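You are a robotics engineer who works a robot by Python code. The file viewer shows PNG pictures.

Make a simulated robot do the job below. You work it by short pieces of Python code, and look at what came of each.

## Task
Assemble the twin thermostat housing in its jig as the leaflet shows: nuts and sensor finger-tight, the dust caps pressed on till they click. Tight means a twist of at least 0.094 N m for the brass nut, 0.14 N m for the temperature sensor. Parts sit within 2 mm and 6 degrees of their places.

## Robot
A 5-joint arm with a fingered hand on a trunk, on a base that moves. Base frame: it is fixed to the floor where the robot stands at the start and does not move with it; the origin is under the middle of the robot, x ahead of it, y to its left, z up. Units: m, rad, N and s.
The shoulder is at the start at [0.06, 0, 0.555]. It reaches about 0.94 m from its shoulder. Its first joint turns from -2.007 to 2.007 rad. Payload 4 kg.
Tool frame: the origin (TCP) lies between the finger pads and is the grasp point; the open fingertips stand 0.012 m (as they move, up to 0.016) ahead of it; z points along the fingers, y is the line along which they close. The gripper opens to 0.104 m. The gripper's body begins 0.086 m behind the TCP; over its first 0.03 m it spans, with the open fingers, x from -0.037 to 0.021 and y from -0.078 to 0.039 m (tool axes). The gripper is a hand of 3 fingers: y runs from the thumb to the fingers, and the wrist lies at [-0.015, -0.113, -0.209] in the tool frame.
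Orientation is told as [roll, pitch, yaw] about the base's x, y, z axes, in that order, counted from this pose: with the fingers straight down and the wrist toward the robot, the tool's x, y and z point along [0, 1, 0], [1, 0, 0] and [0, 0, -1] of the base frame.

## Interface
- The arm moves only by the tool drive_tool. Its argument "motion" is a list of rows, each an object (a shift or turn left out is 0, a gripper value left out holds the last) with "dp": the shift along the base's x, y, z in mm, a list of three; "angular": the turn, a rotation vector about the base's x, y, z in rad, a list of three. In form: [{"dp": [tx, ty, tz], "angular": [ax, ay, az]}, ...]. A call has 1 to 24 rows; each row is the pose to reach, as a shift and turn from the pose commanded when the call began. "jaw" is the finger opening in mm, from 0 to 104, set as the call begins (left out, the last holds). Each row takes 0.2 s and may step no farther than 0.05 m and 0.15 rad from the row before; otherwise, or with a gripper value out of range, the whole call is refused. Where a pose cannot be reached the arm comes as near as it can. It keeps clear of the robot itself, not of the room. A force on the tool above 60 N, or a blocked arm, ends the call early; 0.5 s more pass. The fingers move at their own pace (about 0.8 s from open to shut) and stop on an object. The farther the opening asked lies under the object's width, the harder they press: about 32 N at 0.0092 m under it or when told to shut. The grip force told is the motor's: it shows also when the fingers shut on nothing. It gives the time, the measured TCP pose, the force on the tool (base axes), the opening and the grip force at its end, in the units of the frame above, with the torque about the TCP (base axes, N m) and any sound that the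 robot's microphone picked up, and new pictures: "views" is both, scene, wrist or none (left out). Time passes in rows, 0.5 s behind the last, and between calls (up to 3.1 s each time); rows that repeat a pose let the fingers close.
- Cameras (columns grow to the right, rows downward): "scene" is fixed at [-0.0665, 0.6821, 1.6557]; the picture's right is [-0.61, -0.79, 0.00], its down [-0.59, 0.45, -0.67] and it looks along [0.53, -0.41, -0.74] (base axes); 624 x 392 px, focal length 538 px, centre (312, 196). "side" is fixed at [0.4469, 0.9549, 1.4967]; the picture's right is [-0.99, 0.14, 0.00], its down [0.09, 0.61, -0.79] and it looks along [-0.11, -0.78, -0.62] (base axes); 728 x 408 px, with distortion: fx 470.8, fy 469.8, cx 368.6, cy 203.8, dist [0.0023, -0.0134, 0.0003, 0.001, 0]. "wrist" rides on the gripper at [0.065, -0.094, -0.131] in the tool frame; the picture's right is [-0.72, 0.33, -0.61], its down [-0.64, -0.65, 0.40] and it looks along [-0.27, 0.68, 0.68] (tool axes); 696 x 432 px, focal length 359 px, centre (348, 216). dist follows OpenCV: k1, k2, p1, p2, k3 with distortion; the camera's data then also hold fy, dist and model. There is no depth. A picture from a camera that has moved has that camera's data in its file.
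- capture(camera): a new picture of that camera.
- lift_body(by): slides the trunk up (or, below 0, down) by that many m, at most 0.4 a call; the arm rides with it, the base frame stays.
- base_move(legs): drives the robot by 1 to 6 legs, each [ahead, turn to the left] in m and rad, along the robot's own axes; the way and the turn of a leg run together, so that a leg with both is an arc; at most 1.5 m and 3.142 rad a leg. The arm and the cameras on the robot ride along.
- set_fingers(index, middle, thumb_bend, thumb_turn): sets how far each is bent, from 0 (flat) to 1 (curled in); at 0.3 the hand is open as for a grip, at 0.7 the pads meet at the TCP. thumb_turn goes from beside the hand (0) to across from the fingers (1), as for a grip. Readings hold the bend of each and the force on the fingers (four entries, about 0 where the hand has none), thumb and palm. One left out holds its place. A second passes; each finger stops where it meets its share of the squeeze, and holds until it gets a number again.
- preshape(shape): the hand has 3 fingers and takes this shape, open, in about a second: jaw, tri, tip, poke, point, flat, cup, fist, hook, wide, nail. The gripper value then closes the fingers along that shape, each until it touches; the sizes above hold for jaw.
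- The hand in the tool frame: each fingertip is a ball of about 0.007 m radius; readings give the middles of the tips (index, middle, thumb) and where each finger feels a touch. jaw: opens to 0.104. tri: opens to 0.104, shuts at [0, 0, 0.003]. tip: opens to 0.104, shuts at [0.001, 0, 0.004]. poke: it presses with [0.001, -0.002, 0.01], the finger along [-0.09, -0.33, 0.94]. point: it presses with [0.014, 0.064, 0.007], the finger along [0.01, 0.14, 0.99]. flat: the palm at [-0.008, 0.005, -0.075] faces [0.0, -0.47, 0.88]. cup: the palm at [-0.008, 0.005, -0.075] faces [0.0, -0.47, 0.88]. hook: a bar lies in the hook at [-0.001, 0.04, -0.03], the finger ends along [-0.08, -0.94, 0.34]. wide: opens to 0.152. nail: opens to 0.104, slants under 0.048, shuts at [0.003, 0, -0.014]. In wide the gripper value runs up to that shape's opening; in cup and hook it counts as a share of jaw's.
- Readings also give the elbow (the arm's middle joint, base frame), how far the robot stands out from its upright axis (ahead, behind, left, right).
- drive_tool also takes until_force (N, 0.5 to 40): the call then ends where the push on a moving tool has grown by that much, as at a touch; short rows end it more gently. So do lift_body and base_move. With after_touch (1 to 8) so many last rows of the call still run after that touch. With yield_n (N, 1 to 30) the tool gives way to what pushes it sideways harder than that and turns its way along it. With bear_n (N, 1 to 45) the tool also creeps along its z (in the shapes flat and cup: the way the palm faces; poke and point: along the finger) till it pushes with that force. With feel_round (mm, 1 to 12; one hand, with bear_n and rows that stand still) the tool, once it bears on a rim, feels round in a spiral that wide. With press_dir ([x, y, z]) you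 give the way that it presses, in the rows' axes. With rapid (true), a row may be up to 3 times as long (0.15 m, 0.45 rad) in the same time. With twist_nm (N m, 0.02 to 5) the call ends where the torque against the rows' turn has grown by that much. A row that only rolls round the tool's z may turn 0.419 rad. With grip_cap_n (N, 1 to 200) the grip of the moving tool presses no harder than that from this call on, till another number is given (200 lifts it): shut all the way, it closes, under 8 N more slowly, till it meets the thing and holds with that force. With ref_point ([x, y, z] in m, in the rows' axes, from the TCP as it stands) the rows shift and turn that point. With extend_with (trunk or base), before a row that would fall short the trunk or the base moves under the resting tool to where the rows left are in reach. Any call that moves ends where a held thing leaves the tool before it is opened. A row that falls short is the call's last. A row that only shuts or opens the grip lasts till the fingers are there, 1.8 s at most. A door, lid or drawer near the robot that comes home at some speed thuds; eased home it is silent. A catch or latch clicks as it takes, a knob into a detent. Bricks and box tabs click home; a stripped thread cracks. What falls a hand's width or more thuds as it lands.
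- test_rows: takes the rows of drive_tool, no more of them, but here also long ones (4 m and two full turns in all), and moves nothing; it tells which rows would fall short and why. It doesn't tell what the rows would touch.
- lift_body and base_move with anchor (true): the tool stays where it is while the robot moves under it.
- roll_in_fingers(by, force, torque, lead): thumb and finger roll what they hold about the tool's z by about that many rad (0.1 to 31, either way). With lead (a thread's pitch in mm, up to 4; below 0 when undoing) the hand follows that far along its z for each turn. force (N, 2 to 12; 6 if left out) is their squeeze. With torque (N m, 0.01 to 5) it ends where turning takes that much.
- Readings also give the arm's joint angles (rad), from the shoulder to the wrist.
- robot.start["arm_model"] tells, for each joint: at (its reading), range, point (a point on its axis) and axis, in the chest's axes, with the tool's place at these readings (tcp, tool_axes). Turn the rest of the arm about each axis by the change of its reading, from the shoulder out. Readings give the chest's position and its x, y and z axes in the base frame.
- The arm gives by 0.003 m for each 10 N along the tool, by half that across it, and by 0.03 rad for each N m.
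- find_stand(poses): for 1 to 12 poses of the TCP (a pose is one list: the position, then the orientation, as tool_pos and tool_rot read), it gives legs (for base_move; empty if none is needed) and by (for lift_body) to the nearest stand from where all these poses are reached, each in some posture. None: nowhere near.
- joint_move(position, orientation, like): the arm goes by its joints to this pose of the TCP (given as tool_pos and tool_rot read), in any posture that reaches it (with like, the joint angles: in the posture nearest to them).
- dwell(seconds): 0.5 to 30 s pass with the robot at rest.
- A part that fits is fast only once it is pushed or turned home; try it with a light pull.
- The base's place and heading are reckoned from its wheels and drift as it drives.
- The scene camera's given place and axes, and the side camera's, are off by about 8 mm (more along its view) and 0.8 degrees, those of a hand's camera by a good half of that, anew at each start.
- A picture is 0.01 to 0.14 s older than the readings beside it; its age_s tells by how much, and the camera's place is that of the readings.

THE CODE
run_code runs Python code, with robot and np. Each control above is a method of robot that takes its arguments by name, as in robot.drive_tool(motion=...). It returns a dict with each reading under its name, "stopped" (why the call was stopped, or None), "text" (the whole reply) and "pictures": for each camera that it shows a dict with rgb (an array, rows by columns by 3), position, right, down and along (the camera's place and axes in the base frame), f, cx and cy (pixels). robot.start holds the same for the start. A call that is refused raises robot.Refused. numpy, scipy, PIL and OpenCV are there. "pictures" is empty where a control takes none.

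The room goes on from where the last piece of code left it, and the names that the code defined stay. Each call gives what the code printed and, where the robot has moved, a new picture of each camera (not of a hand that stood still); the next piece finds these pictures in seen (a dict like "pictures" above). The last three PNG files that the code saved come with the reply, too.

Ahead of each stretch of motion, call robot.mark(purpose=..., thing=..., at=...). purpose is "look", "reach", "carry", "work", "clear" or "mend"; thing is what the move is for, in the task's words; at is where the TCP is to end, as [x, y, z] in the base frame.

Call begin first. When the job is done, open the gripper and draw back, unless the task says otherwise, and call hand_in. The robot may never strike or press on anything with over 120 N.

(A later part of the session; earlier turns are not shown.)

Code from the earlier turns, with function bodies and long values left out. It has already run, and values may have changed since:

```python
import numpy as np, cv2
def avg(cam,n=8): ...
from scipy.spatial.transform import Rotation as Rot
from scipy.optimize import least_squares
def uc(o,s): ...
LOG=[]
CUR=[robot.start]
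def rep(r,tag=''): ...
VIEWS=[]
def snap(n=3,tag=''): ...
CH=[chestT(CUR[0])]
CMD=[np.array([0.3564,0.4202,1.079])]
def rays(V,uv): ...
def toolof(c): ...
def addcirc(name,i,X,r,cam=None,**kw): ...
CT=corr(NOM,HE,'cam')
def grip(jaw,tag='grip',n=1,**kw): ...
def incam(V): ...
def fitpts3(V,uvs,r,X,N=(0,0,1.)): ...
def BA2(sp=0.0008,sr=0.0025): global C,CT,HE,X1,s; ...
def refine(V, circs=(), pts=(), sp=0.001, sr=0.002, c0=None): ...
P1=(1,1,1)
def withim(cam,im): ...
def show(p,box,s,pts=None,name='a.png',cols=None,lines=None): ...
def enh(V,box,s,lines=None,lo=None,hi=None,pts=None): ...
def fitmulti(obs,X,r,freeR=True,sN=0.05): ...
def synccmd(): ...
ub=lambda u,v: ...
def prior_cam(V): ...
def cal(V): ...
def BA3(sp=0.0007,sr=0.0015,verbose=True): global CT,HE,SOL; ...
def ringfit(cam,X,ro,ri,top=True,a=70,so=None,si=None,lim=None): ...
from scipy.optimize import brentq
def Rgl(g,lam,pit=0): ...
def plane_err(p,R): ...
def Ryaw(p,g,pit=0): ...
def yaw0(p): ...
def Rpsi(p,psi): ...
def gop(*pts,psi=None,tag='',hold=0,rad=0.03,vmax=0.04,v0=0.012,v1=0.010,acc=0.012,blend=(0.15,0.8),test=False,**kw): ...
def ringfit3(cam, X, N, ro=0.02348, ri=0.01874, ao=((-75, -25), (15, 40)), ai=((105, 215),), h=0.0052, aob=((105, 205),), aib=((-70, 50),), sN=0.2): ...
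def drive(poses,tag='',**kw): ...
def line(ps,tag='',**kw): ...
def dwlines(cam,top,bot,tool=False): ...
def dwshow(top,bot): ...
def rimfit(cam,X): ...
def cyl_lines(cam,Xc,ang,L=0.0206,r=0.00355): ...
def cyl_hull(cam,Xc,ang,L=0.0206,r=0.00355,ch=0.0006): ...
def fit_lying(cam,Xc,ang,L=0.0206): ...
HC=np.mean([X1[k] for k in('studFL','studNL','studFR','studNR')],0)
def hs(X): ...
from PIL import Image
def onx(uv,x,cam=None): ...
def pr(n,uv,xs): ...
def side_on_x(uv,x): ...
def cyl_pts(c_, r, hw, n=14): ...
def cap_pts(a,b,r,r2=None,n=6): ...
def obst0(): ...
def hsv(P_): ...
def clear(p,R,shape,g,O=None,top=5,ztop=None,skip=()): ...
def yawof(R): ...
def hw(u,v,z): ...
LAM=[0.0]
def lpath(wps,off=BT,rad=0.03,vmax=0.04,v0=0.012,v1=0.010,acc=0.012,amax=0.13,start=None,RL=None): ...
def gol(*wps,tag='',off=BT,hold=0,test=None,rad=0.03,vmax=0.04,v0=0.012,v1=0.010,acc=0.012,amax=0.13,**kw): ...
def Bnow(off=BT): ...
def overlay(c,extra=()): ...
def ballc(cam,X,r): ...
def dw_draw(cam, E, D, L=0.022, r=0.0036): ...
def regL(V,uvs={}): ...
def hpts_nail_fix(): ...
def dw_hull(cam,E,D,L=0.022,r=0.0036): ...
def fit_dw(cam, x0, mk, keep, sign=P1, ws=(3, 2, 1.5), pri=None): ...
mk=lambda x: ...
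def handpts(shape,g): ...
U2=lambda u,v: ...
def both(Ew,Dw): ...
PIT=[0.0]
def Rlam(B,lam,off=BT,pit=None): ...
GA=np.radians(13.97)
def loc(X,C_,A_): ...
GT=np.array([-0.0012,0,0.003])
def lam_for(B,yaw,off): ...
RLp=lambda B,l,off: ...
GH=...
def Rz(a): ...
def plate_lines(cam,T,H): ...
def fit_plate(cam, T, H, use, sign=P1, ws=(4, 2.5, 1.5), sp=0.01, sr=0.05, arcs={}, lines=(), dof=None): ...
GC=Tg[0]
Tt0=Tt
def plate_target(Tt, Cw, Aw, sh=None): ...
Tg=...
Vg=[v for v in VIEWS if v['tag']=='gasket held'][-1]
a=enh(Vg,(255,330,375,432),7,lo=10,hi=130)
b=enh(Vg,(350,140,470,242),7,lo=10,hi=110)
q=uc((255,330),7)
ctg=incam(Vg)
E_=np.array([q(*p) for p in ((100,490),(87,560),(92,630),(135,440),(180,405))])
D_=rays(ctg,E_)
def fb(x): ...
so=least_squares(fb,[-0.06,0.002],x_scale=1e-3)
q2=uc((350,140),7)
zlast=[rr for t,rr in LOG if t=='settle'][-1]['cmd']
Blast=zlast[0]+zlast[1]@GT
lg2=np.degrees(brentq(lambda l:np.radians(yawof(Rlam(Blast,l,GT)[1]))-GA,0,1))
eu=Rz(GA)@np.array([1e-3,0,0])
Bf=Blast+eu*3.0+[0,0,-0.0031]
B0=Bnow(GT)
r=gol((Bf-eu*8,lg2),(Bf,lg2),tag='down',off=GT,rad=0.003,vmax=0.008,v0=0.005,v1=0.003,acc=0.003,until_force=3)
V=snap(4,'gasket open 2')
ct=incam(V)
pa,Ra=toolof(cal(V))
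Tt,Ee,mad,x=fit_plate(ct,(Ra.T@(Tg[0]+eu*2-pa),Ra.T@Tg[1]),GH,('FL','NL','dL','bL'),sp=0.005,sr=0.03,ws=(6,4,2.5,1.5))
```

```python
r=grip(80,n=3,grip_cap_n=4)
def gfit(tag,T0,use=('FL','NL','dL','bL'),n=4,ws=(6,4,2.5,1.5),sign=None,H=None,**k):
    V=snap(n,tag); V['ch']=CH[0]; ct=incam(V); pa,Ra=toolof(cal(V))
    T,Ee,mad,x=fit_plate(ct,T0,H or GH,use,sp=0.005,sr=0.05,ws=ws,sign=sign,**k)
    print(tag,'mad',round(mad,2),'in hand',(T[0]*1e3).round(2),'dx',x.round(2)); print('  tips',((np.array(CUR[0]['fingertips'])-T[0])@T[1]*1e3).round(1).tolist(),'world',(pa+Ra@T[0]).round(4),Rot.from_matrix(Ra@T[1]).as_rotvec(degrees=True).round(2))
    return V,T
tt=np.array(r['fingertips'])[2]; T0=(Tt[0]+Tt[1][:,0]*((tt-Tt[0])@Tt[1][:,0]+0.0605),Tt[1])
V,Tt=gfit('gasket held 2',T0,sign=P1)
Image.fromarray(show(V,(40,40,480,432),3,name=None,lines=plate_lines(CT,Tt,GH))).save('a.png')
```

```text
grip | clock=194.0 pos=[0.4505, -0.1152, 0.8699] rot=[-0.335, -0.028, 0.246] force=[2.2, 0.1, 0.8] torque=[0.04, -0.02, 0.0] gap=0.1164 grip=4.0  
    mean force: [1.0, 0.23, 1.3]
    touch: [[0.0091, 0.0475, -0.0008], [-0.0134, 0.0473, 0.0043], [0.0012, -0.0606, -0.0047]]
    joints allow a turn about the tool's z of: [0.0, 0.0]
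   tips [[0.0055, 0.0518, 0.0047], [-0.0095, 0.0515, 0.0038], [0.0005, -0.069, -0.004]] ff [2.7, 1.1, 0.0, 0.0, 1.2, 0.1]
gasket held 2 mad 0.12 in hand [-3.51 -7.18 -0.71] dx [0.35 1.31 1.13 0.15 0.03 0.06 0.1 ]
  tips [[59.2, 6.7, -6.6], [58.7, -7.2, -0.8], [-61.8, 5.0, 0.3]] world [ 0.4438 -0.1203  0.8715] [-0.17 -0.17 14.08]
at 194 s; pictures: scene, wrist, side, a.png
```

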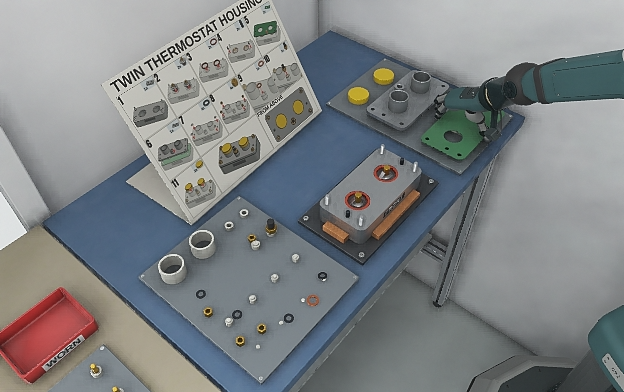

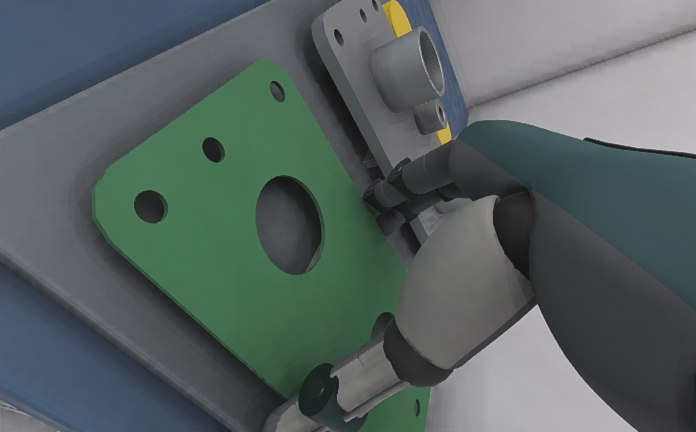

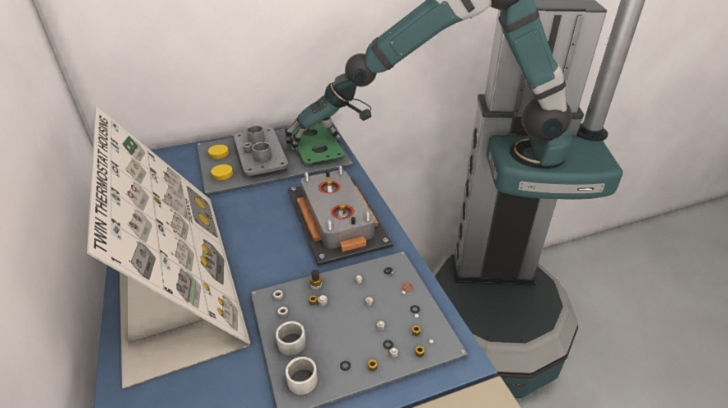

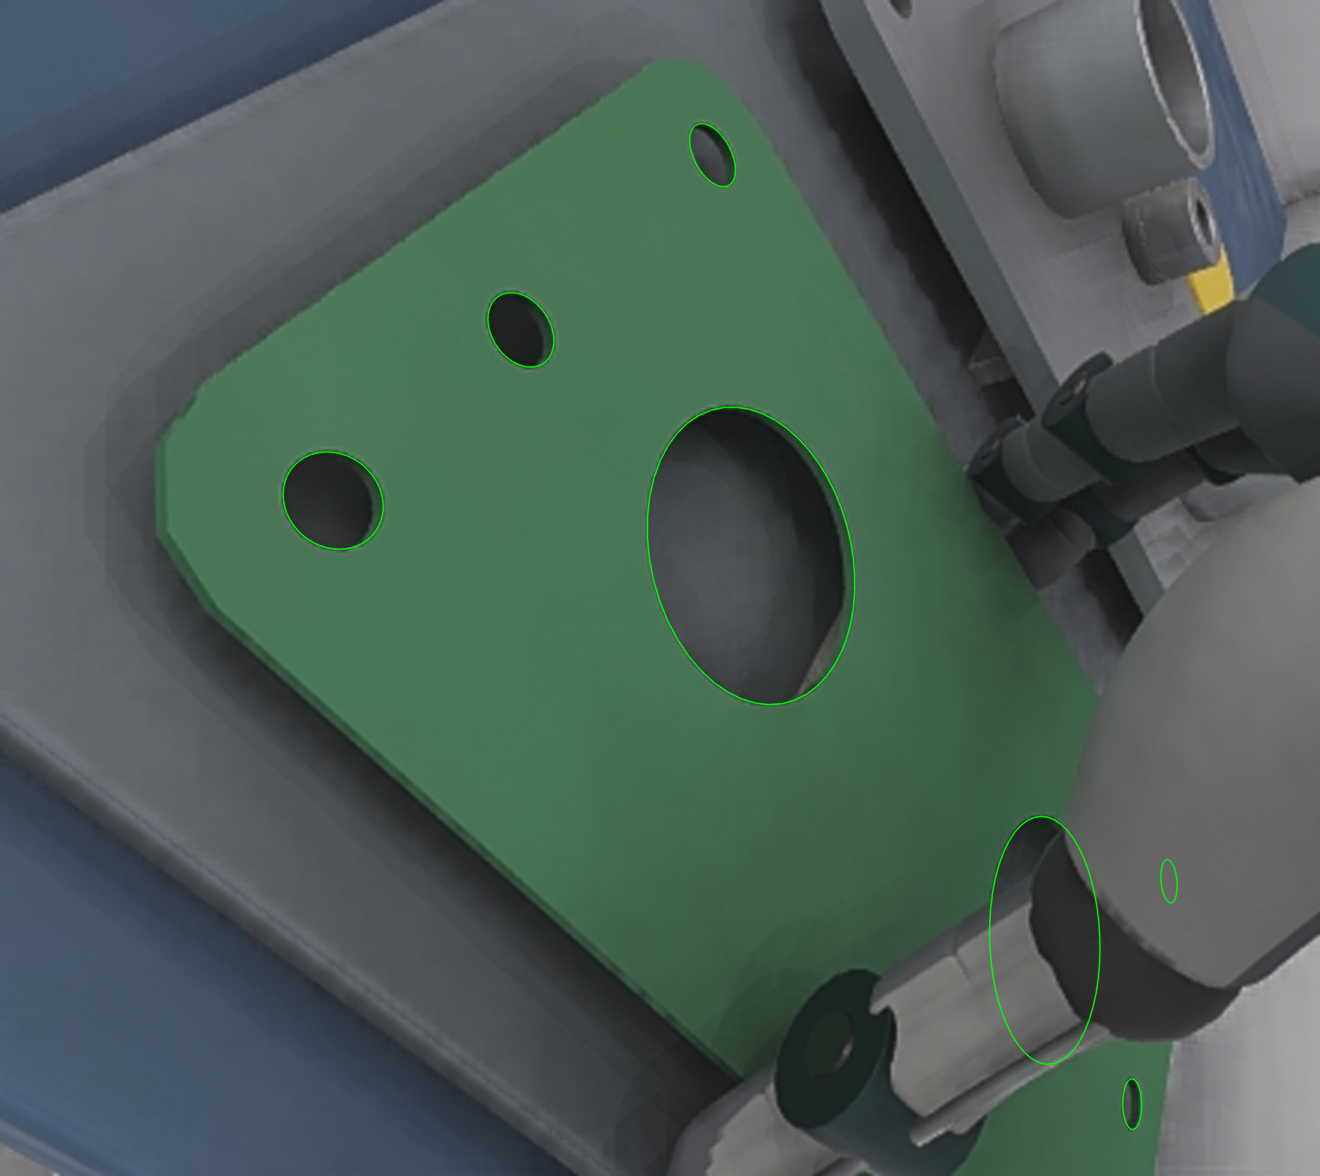

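```python
print(CMD[0],synccmd()); CMD[0]=synccmd()
B0=Bnow(GT)
r=drive([Rlam(B0+eu*k,LAM[0],GT) for k in (0,0,1.5,3,3,1,-1.5,-3.5)],'nudge',jaw=118,until_force=4); print(r['fingertips'],r['finger forces'])
tt=np.array(r['fingertips'])[2]; T0=(Tt[0]+Tt[1][:,0]*0.009,Tt[1])
V,Tt=gfit('gasket nudged',T0,sign=P1,ws=(8,5,2.5,1.5))
Image.fromarray(show(V,(40,40,480,432),3,name=None,lines=plate_lines(CT,Tt,GH))).save('a.png')
```

```text
[ 0.4489 -0.1149  0.8682] [ 0.4491 -0.1149  0.8678]
nudge | clock=196.7 pos=[0.4475, -0.1144, 0.8698] rot=[-0.335, -0.029, 0.246] force=[4.3, 0.7, 1.6] torque=[0.08, -0.08, -0.04] gap=0.1196 grip=0.2 STOP: stopped in row 8: the force on the tool changed by as much as was asked; the commanded pose now lies on the row's line, as far along as the tool got
    touch: [[0.0089, 0.0471, -0.0019], [-0.0124, 0.048, 0.0059], -]
    joints allow a turn about the tool's z of: [0.0, 0.0]
    stopped in row 8: the force on the tool changed by as much as was asked; the commanded pose now lies on the row's line, as far along as the tool got
[[0.0063, 0.0531, 0.0056], [-0.0094, 0.0526, 0.004], [-0.001, -0.0685, -0.0044]] [3.7, 0.8, 0.0, 0.0, 0.2, 0.0]
gasket nudged mad 0.12 in hand [-3.68 -6.89 -0.2 ] dx [-0.26 -8.71  0.3  -0.28  0.1  -0.87  0.1 ]
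  tips [[60.3, 6.9, -7.2], [59.4, -7.4, -0.6], [-61.6, 4.6, 1.5]] world [ 0.4425 -0.1201  0.8708] [-0.12 -0.23 14.62]
at 197 s; pictures: scene, wrist, side, a.png
```

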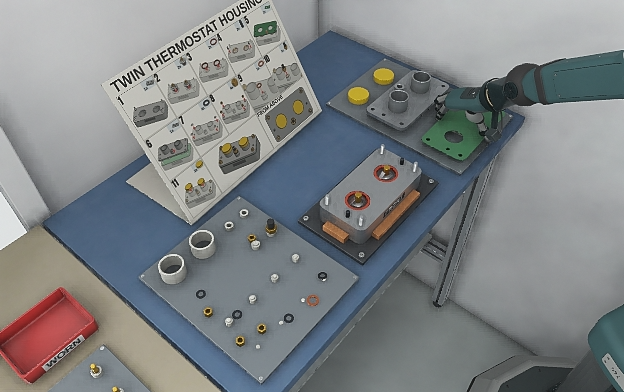

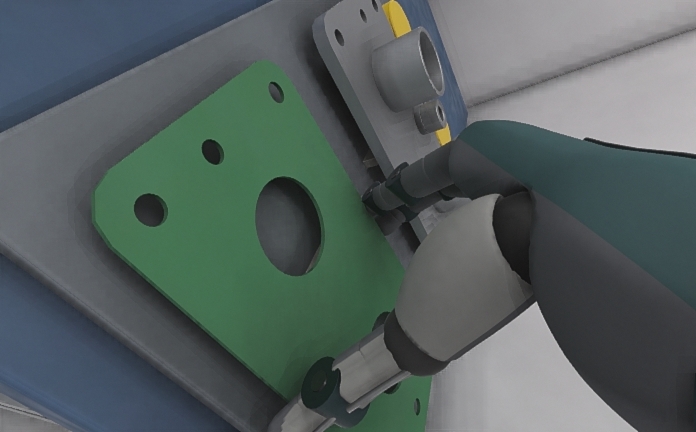

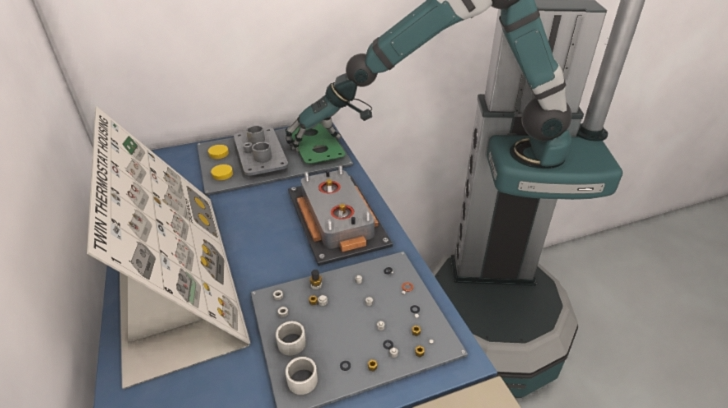

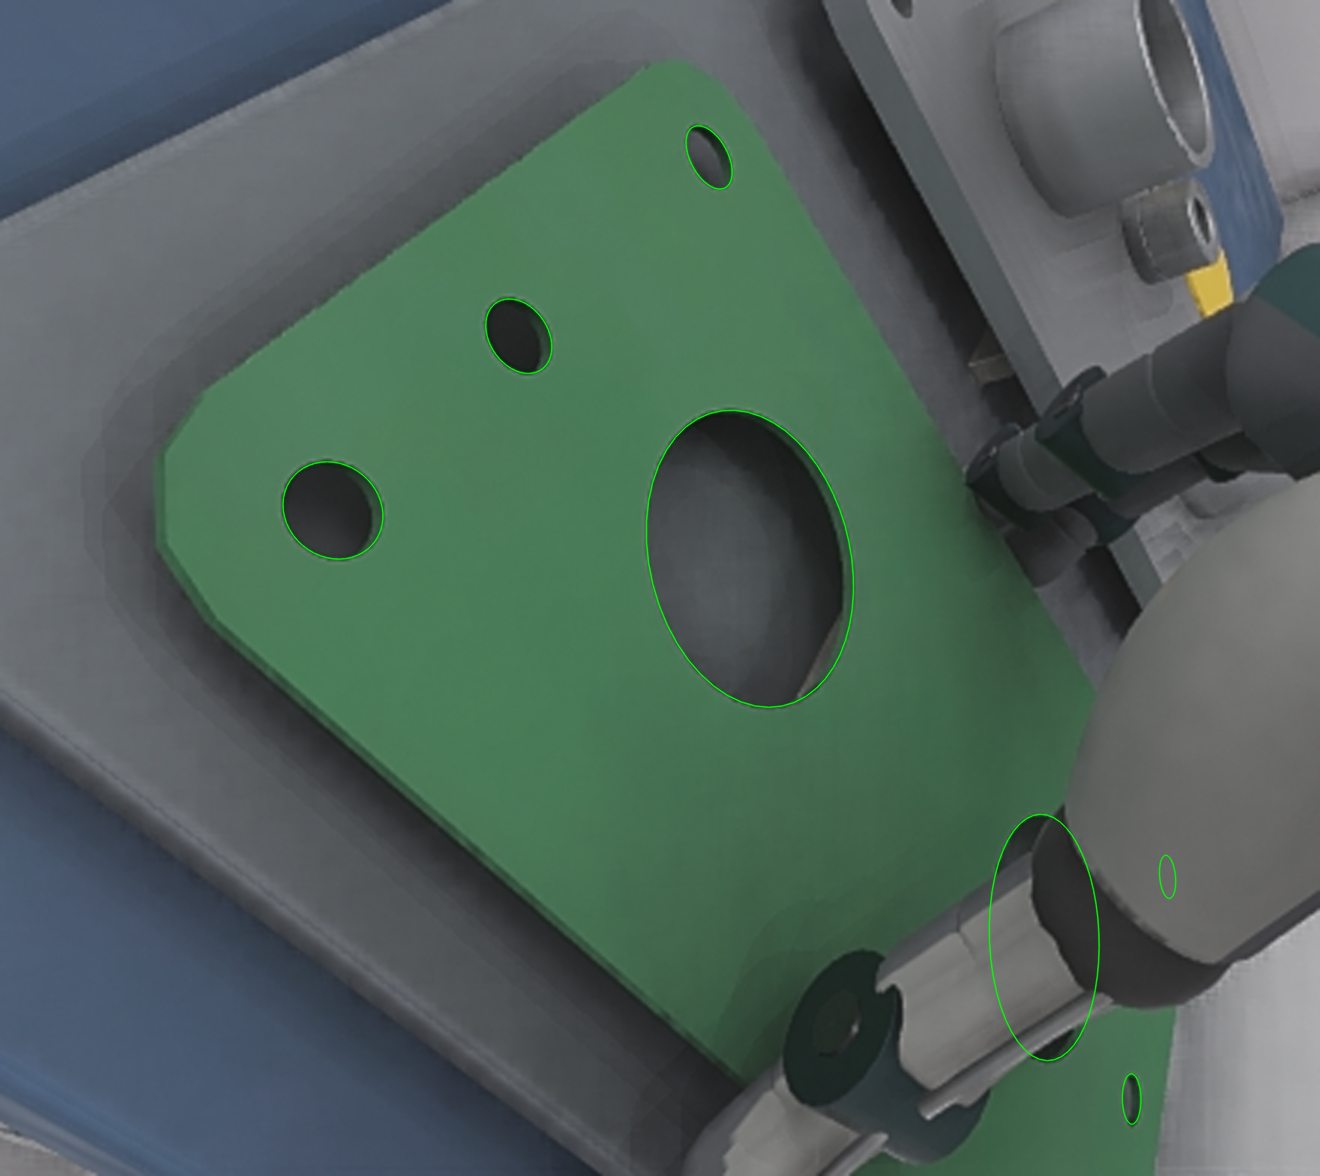

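```python
B0=Bnow(GT); print(loc(B0,GC,GA))
r=drive([Rlam(B0+eu*k,LAM[0],GT) for k in (1.5,1.5,1.5,3.5,5.5,7,7)],'push',jaw=125,until_force=6); print(r['fingertips'],r['finger forces'],loc(Bnow(GT),GC,GA))
V,Tt=gfit('gasket pushed',Tt,sign=P1,ws=(8,5,2.5,1.5))
pa,Ra=toolof(cal(V)); print(loc(pa+Ra@Tt[0],GC,GA))
Image.fromarray(show(V,(40,40,480,432),3,name=None,lines=plate_lines(CT,Tt,GH))).save('a.png')
```

```text
[-0.6  0.7]
push | clock=198.5 pos=[0.4534, -0.1137, 0.8675] rot=[-0.333, -0.029, 0.247] force=[-1.2, -0.8, 1.3] torque=[0.01, -0.03, 0.02] gap=0.1194 grip=0.1  
    touch: [[0.008, 0.0499, 0.0029], -, [0.0006, -0.0609, -0.0043]]
    joints allow a turn about the tool's z of: [0.0, 0.0]
[[0.0063, 0.0539, 0.0049], [-0.01, 0.0564, 0.0045], [-0.0007, -0.069, -0.0043]] [1.4, 0.0, 0.0, 0.1, 1.4, 0.0] [6.4 0.7]
gasket pushed mad 0.12 in hand [-4.31 -7.04 -1.57] dx [-0.62 -0.16 -1.37  0.3  -0.2   0.14  0.09]
  tips [[61.2, 7.4, -7.9], [63.5, -7.9, -2.1], [-61.9, 4.8, -0.3]] world [ 0.4479 -0.1192  0.8709] [-0.13 -0.1  14.56]
[ 0.  -1.2]
at 199 s; pictures: scene, wrist, side, a.png
```

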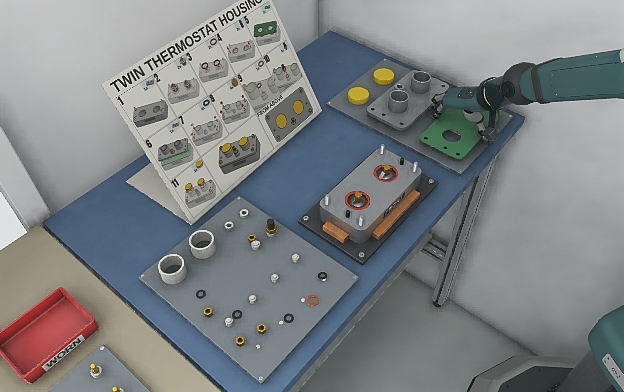

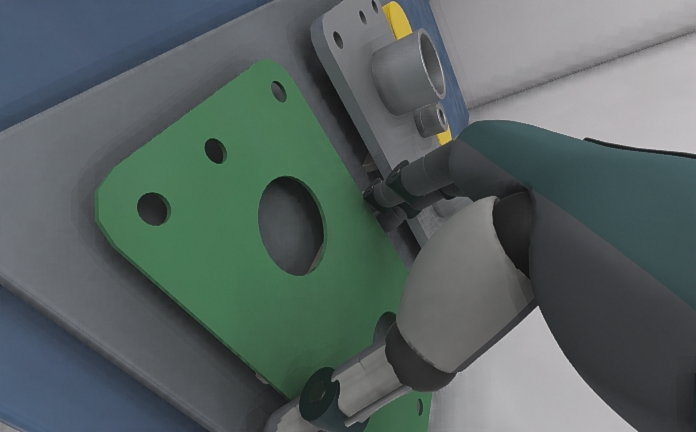

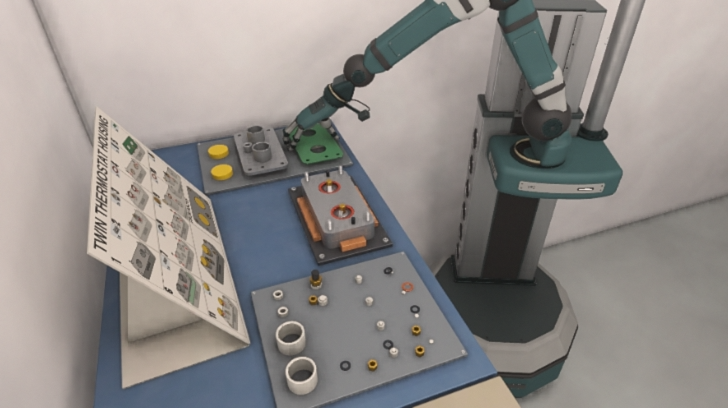

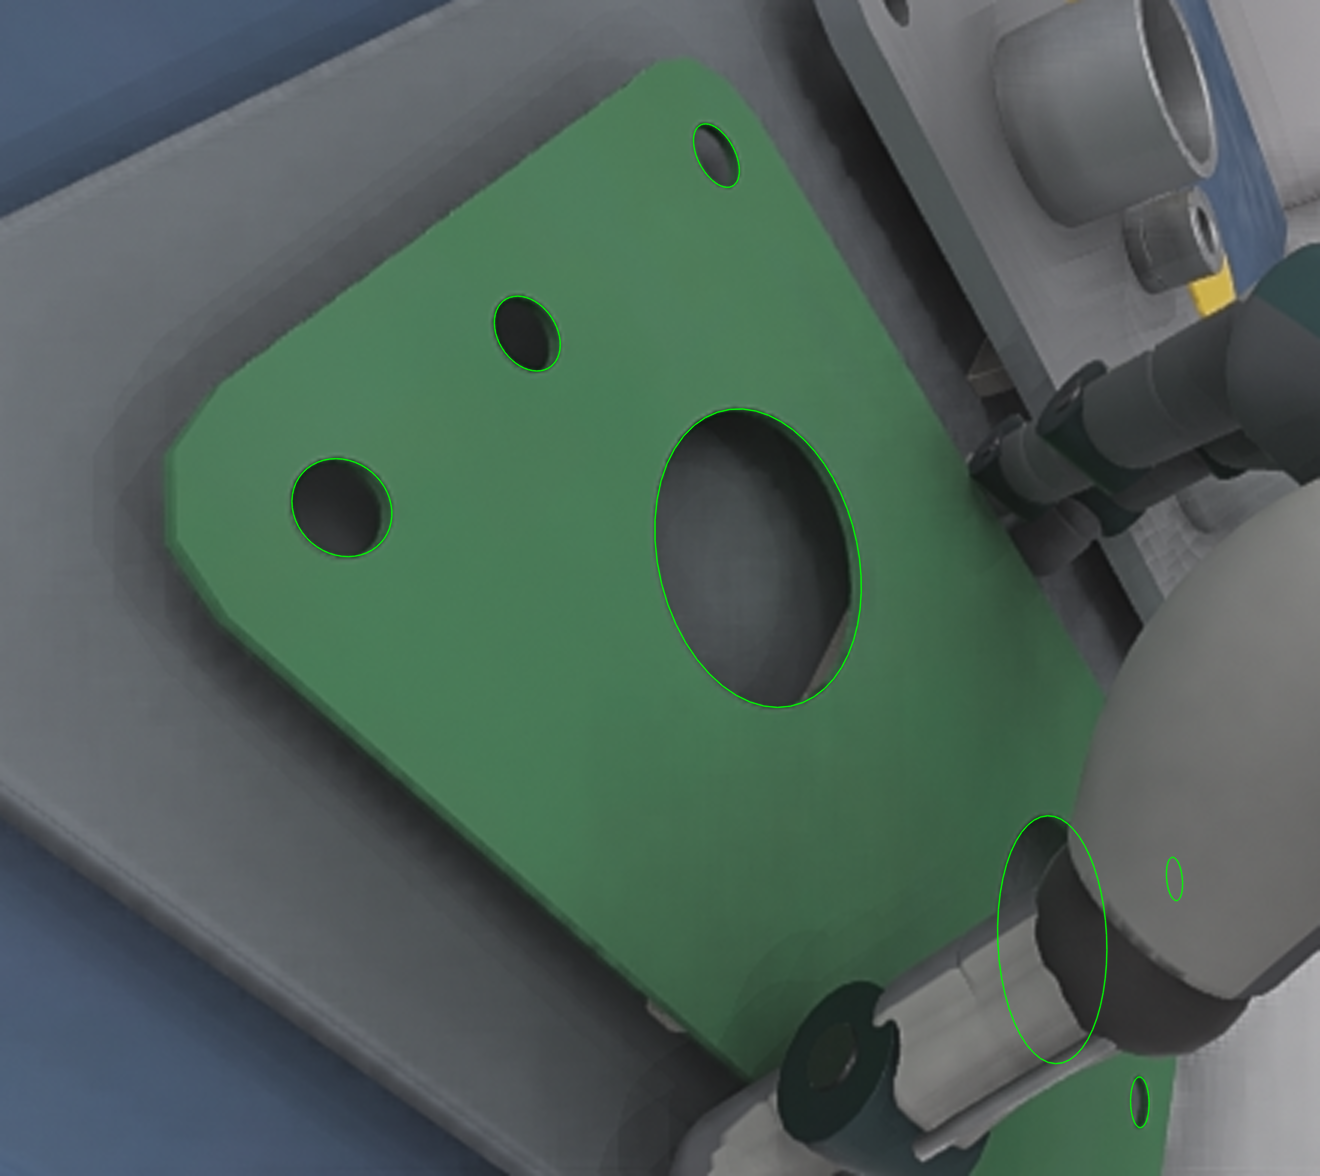

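```python
B0=Bnow(GT)
r=drive([Rlam(B0+eu*k+[0,0,0.0015],LAM[0],GT) for k in (-1,-1,-1)],'open',jaw=132,grip_cap_n=20); print(r['fingertips'],r['finger forces'],r['bend'])
V,Tt=gfit('gasket free',Tt,sign=P1,ws=(8,5,2.5,1.5))
```

```text
open | clock=199.7 pos=[0.4522, -0.1143, 0.8695] rot=[-0.333, -0.028, 0.247] force=[-0.5, 0.3, 0.8] torque=[0.01, 0.0, -0.01] gap=0.1339 grip=0.0  
    mean force: [-0.27, -0.08, -0.08]
    joints allow a turn about the tool's z of: [0.0, 0.0]
[[0.0066, 0.0718, -0.006], [-0.0114, 0.0732, -0.0055], [0.0003, -0.0744, -0.0072]] [0.1, 0.0, 0.0, 0.1, 0.0, 0.0] [0.22, 0.22, 0.0, 1.0]
gasket free mad 0.12 in hand [-3.96 -4.72 -0.74] dx [ 0.35  2.33  0.83 -0.13 -0.01  0.38  0.1 ]
  tips [[76.5, 11.3, 3.5], [77.7, -5.9, 8.9], [-69.7, 6.5, 3.0]] world [ 0.4487 -0.1185  0.8711] [-0.15 -0.16 14.42]
at 200 s; pictures: scene, wrist, side
```

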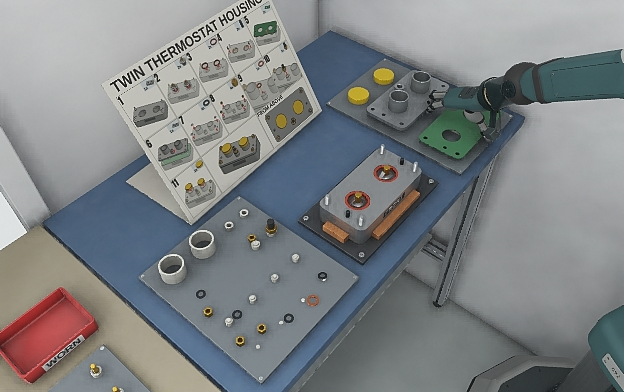

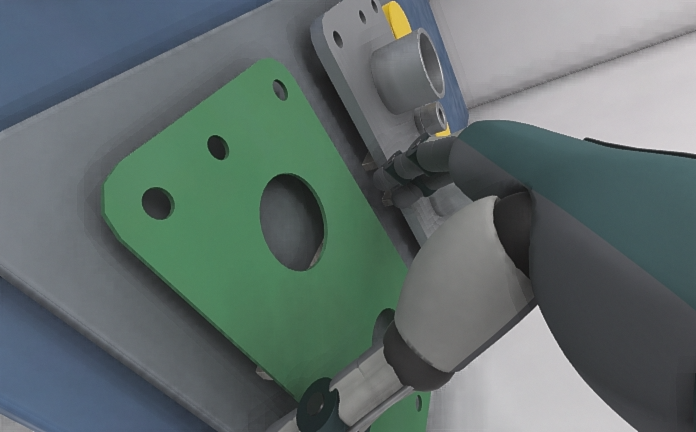

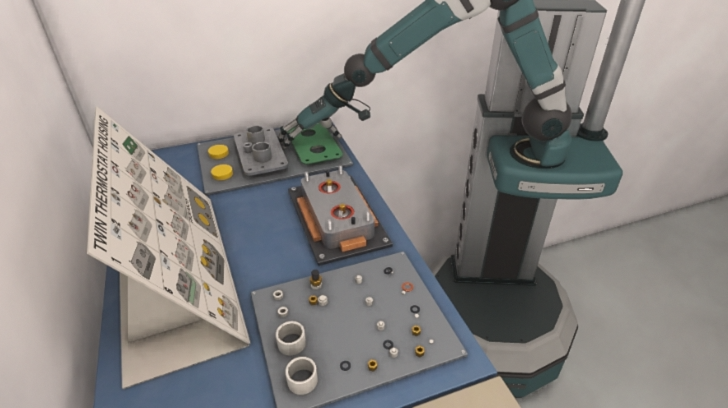

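```python
tips_t=np.array([[0.006,0.0615,0.0012],[-0.011,0.0615,0.0030],[0,-0.0585,0.0017]])
pa,Ra=CMD[0],CMD[1]; Gw=(pa+Ra@Tt[0],Ra@Tt[1]); B0=Bnow(GT)
for du,dz,pt in ((-6.7,0,-1.4),(-6.7,-2,-1.4),(-6.7,-2.5,-1.0),(-6.7,-2.2,-0.8)):
    p,R=Rlam(B0+eu*du+[0,0,dz*1e-3],LAM[0],GT,np.radians(pt)); print(du,dz,pt,(((p+tips_t@R.T)-Gw[0])@Gw[1]*1e3).round(1).tolist(),round(yawof(R),2))
```

```text
-6.7 0 -1.4 [[59.7, 8.2, -3.4], [59.4, -8.4, 0.4], [-60.4, 3.6, -5.0]] 13.96
-6.7 -2 -1.4 [[59.7, 8.2, -5.4], [59.4, -8.4, -1.6], [-60.3, 3.6, -7.0]] 13.96
-6.7 -2.5 -1.0 [[59.7, 8.4, -6.3], [59.5, -8.2, -2.5], [-60.4, 3.4, -7.0]] 14.15
-6.7 -2.2 -0.8 [[59.7, 8.5, -6.3], [59.5, -8.1, -2.4], [-60.4, 3.3, -6.5]] 14.25
at 200 s; pictures: none, as the robot has not moved
```

```python
Bf=B0+eu*(-6.7)+[0,0,-0.0019]; P0=PIT[0]; PIT[0]=np.radians(-0.6)
r=drive([Rlam(B0+(Bf-B0)*k,LAM[0],GT,P0+(PIT[0]-P0)*k) for k in (0.4,0.8,1,1)],'centre',jaw=118); print(r['fingertips'],r['finger forces'])
r=grip(80,n=3,grip_cap_n=4.5)
V,Tt=gfit('gasket held 3',(CMD[1].T@(Gw[0]-CMD[0]),CMD[1].T@Gw[1]),sign=P1,ws=(6,4,2.5,1.5))
Image.fromarray(show(V,(40,40,480,432),3,name=None,lines=plate_lines(CT,Tt,GH))).save('a.png')
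```

```text
centre | clock=201.0 pos=[0.4454, -0.1151, 0.8664] rot=[-0.336, -0.01, 0.25] force=[0.4, -0.1, 0.4] torque=[0.02, 0.03, 0.03] gap=0.1186 grip=0.0  
    joints allow a turn about the tool's z of: [0.0, 0.0]
[[0.006, 0.0623, -0.0004], [-0.0113, 0.0652, 0.0004], [0.0005, -0.0648, -0.0019]] [0.2, 0.0, 0.1, 0.0, 0.1, 0.0]
grip | clock=202.2 pos=[0.4453, -0.1163, 0.8694] rot=[-0.334, -0.01, 0.25] force=[0.2, 1.1, 1.9] torque=[0.01, 0.01, -0.04] gap=0.1036 grip=4.2  
    mean force: [0.2, 0.11, 1.46]
    touch: [[0.0074, 0.0531, -0.0051], [-0.0108, 0.0535, 0.0034], [0.0015, -0.0534, -0.0044]]
    joints allow a turn about the tool's z of: [0.0, 0.0]
   tips [[0.0057, 0.0615, 0.0021], [-0.011, 0.0588, 0.0028], [-0.0004, -0.0613, 0.0017]] ff [4.5, 1.1, 0.0, 0.0, 4.9, 0.1]
gasket held 3 mad 0.12 in hand [-5.12  0.24 -1.05] dx [-0.55 -1.7   1.35 -0.23  0.07  0.12  0.09]
  tips [[61.3, 9.0, -6.0], [58.6, -7.0, -1.2], [-61.5, 3.7, -4.7]] world [ 0.447  -0.1197  0.8711] [-0.13 -0.06 14.49]
at 202 s; pictures: scene, wrist, side, a.png
```

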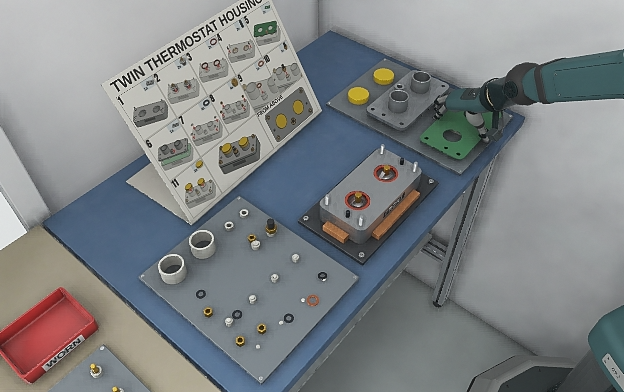

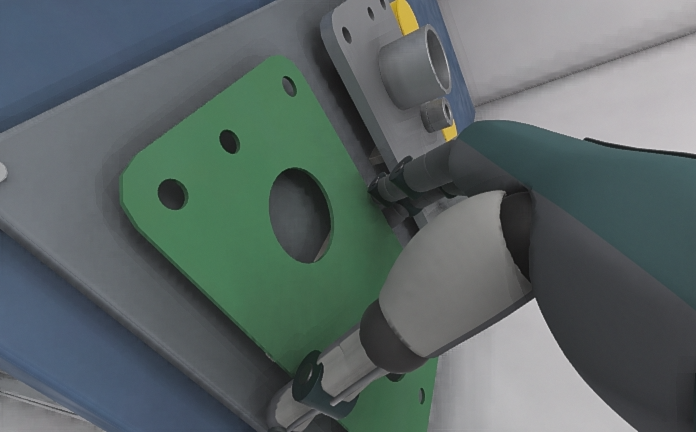

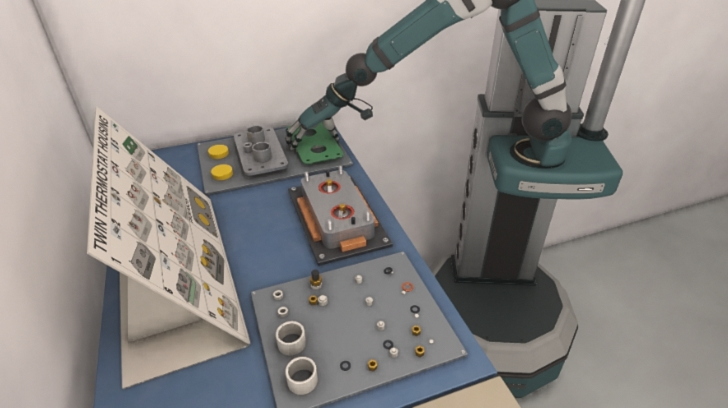

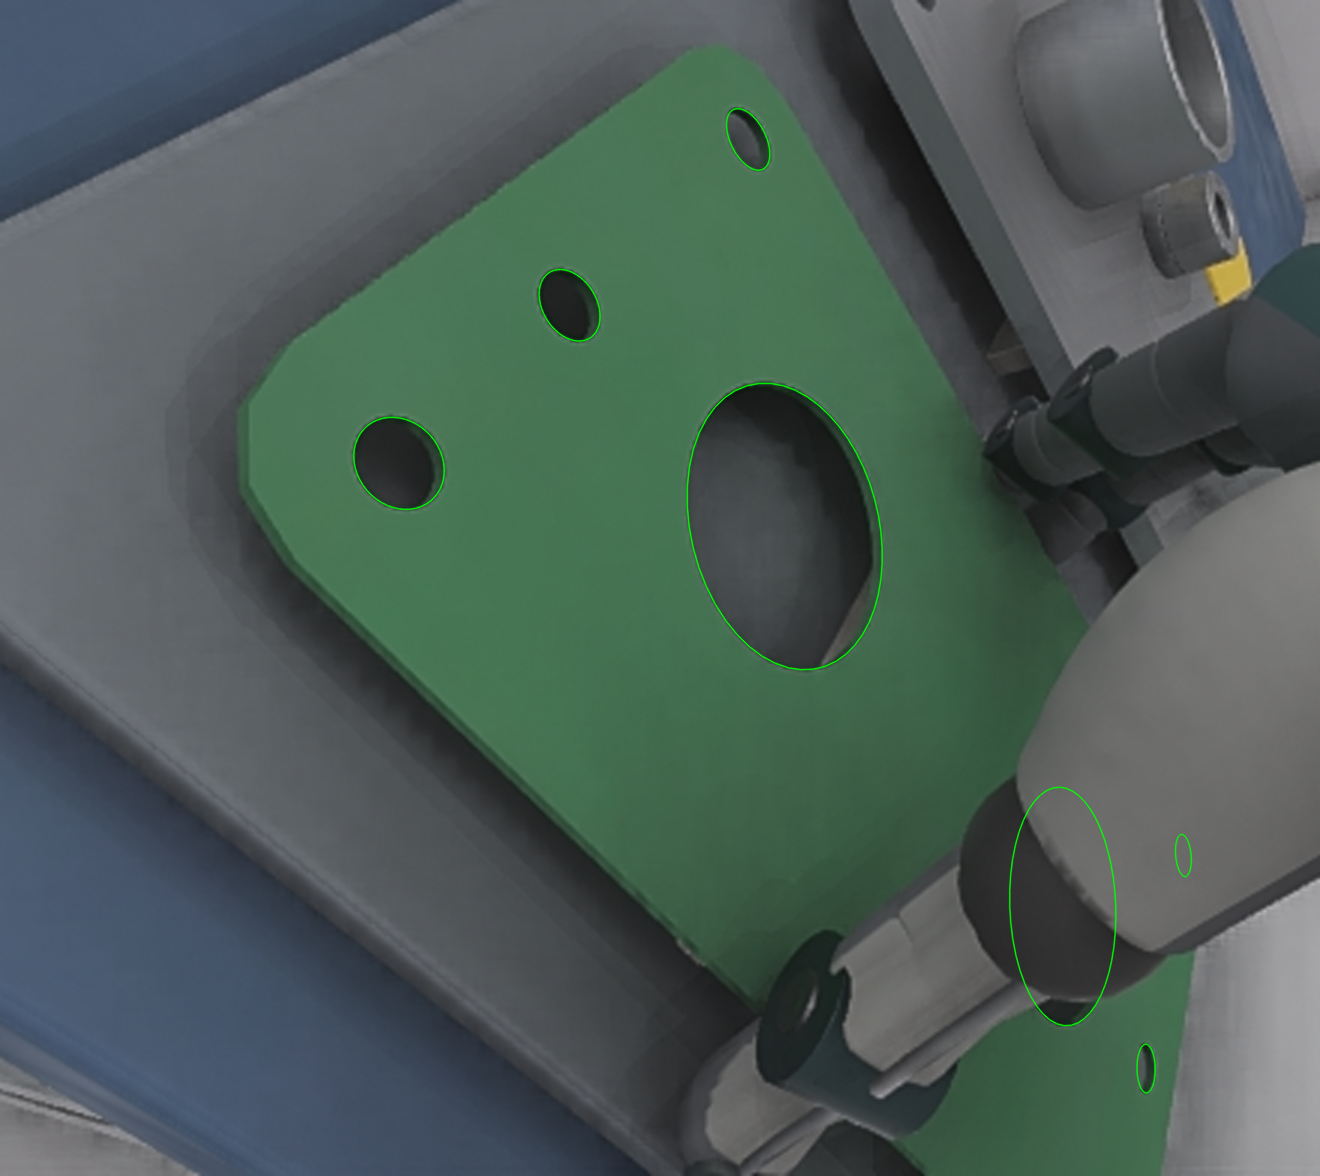

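```python
robot.mark(purpose='carry',thing='gasket',at=[float(HC[0]),float(HC[1]),0.902])
B0=Bnow(GT); Ta=Tt
r=drive([Rlam(B0+[0,0,dz],LAM[0],GT) for dz in (0.002,0.005,0.008)],'test lift'); print(r['fingertips'],r['finger forces'])
V,Tb=gfit('lift8',Ta,sign=P1,n=3)
if not r['stopped']:
    r=rep(robot.dwell(seconds=1.0),'dwell'); print(r['fingertips'],r['finger forces'])
    V,Tc=gfit('lift8b',Tb,sign=P1,n=3)
Image.fromarray(show(V,(40,40,480,432),3,name=None,lines=plate_lines(CT,Ta,GH))).save('a.png')
```

```text
test lift | clock=203.1 pos=[0.4452, -0.1153, 0.875] rot=[-0.334, -0.01, 0.25] force=[0.6, 0.5, -1.5] torque=[0.0, -0.03, 0.0] gap=0.1029 grip=4.5  
    touch: [[0.0068, 0.0529, -0.0036], [-0.0101, 0.0531, 0.0029], [0.0009, -0.0527, -0.0024]]
    joints allow a turn about the tool's z of: [0.0, 0.0]
[[0.0061, 0.0601, 0.002], [-0.011, 0.0588, 0.0028], [-0.0004, -0.0613, 0.0017]] [3.4, 1.0, 0.1, 0.0, 4.3, 0.0]
lift8 mad 0.12 in hand [-4.97 -0.14  0.21] dx [ 0.15 -0.38  1.26 -0.64 -9.93 -0.18  0.09]
  tips [[60.3, 10.0, -4.1], [58.9, -6.8, -1.0], [-61.1, 4.5, -2.7]] world [ 0.4465 -0.1197  0.8766] [-5.76 -1.09 14.66]
dwell | clock=204.1 pos=[0.4454, -0.1153, 0.8751] rot=[-0.334, -0.01, 0.25] force=[0.3, 0.9, -1.4] torque=[0.01, -0.02, -0.02] gap=0.1029 grip=4.2  
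    mean force: [-0.23, 0.02, -0.36]
    touch: [[0.0072, 0.0523, -0.0032], [-0.011, 0.0525, 0.0027], [0.0011, -0.0525, -0.0023]]
[[0.0061, 0.0601, 0.002], [-0.011, 0.0588, 0.0028], [-0.0004, -0.0613, 0.0017]] [3.4, 1.1, 0.1, 0.1, 4.2, 0.0]
lift8b mad 0.12 in hand [-5.02 -0.12  0.04] dx [-0.05  0.03 -0.17  0.04 -2.28 -0.06  0.08]
  tips [[60.3, 10.1, -4.0], [58.9, -6.8, -1.3], [-61.1, 4.6, -2.8]] world [ 0.4466 -0.1197  0.8769] [-7.07 -1.23 14.68]
at 204 s; pictures: scene, wrist, side, a.png
```

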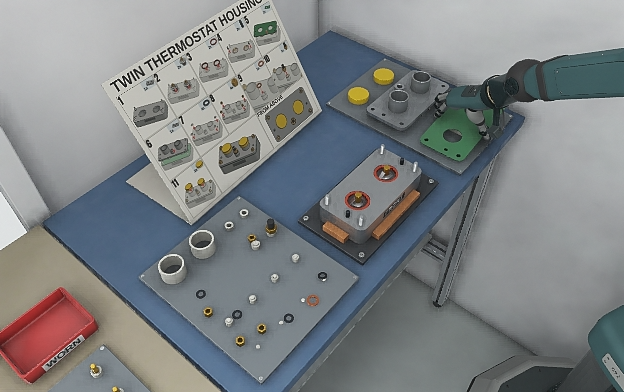

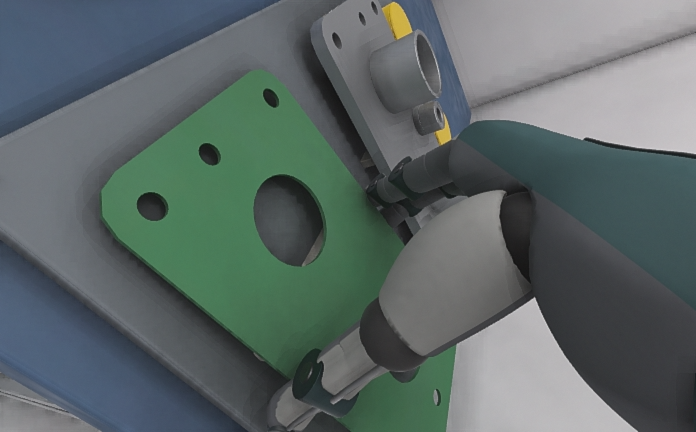

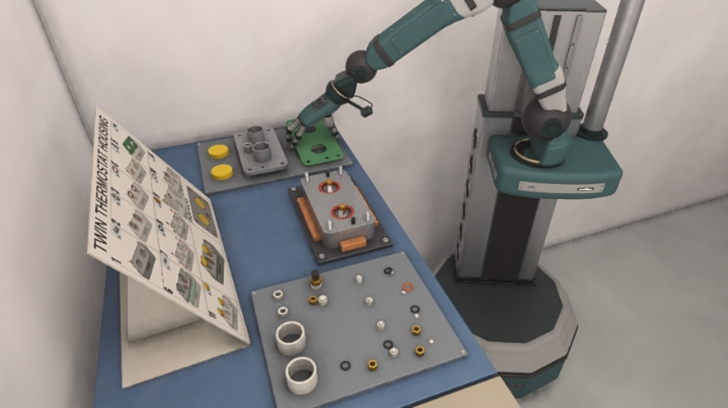

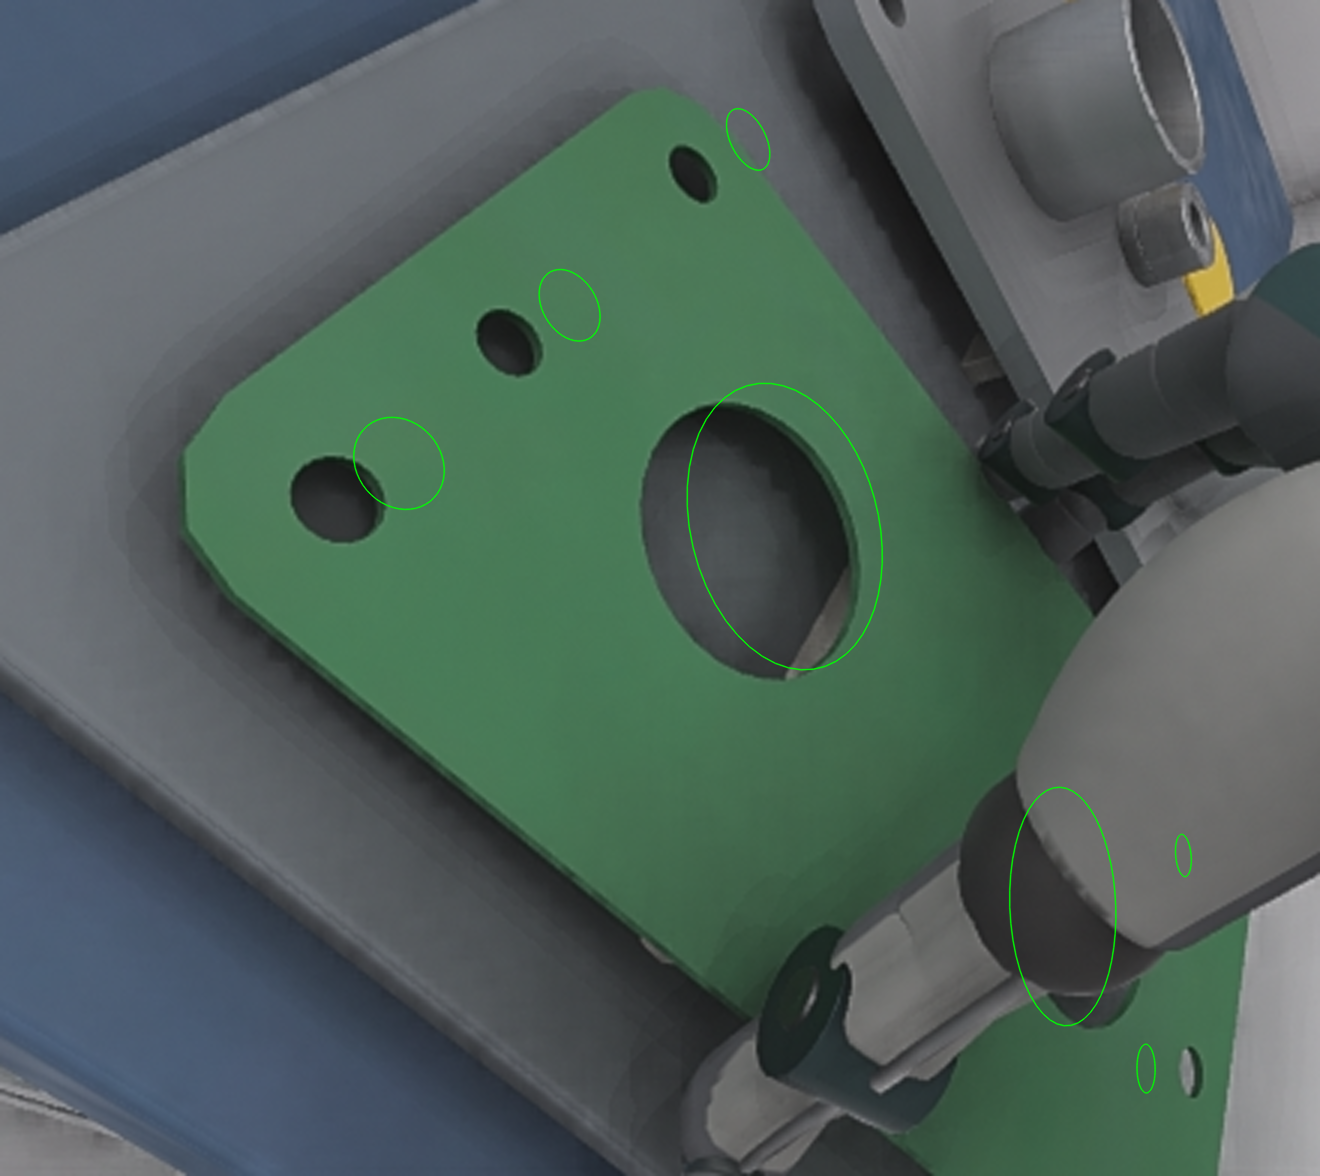

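```python
print(robot.capture(camera='side')['text'])
V,Td=gfit('lift8c',Tc,sign=P1,n=3,use=('FL','NL','dL','bL','dR'))
r=rep(robot.dwell(seconds=1.0),'dwell'); print(r['fingertips'],r['finger forces'])
V,Te=gfit('lift8d',Td,sign=P1,n=3)
```

```text
taken
lift8c mad 0.13 in hand [-5.   -0.08  0.14] dx [ 0.02  0.04  0.1  -0.02  0.14 -0.05  0.08]
  tips [[60.3, 10.0, -3.9], [58.8, -6.9, -1.2], [-61.2, 4.6, -2.7]] world [ 0.4466 -0.1197  0.8768] [-6.98 -1.22 14.71]
dwell | clock=205.1 pos=[0.4454, -0.1153, 0.8751] rot=[-0.334, -0.01, 0.25] force=[-0.1, -0.3, -0.9] torque=[-0.02, 0.02, 0.0] gap=0.1029 grip=4.4  
    mean force: [0.05, 0.16, -0.73]
    touch: [[0.0065, 0.0534, -0.0031], [-0.0106, 0.0537, 0.0023], [0.0013, -0.0525, -0.0014]]
[[0.0061, 0.0601, 0.002], [-0.011, 0.0588, 0.0028], [-0.0004, -0.0613, 0.0017]] [3.4, 1.0, 0.0, 0.0, 4.1, 0.0]
lift8d mad 0.11 in hand [-5.02 -0.12  0.05] dx [-0.02 -0.04 -0.09  0.02 -0.05  0.04  0.09]
  tips [[60.3, 10.1, -4.0], [58.9, -6.8, -1.2], [-61.1, 4.6, -2.8]] world [ 0.4466 -0.1197  0.8768] [-7.02 -1.22 14.68]
at 205 s; pictures: scene, wrist, side
```

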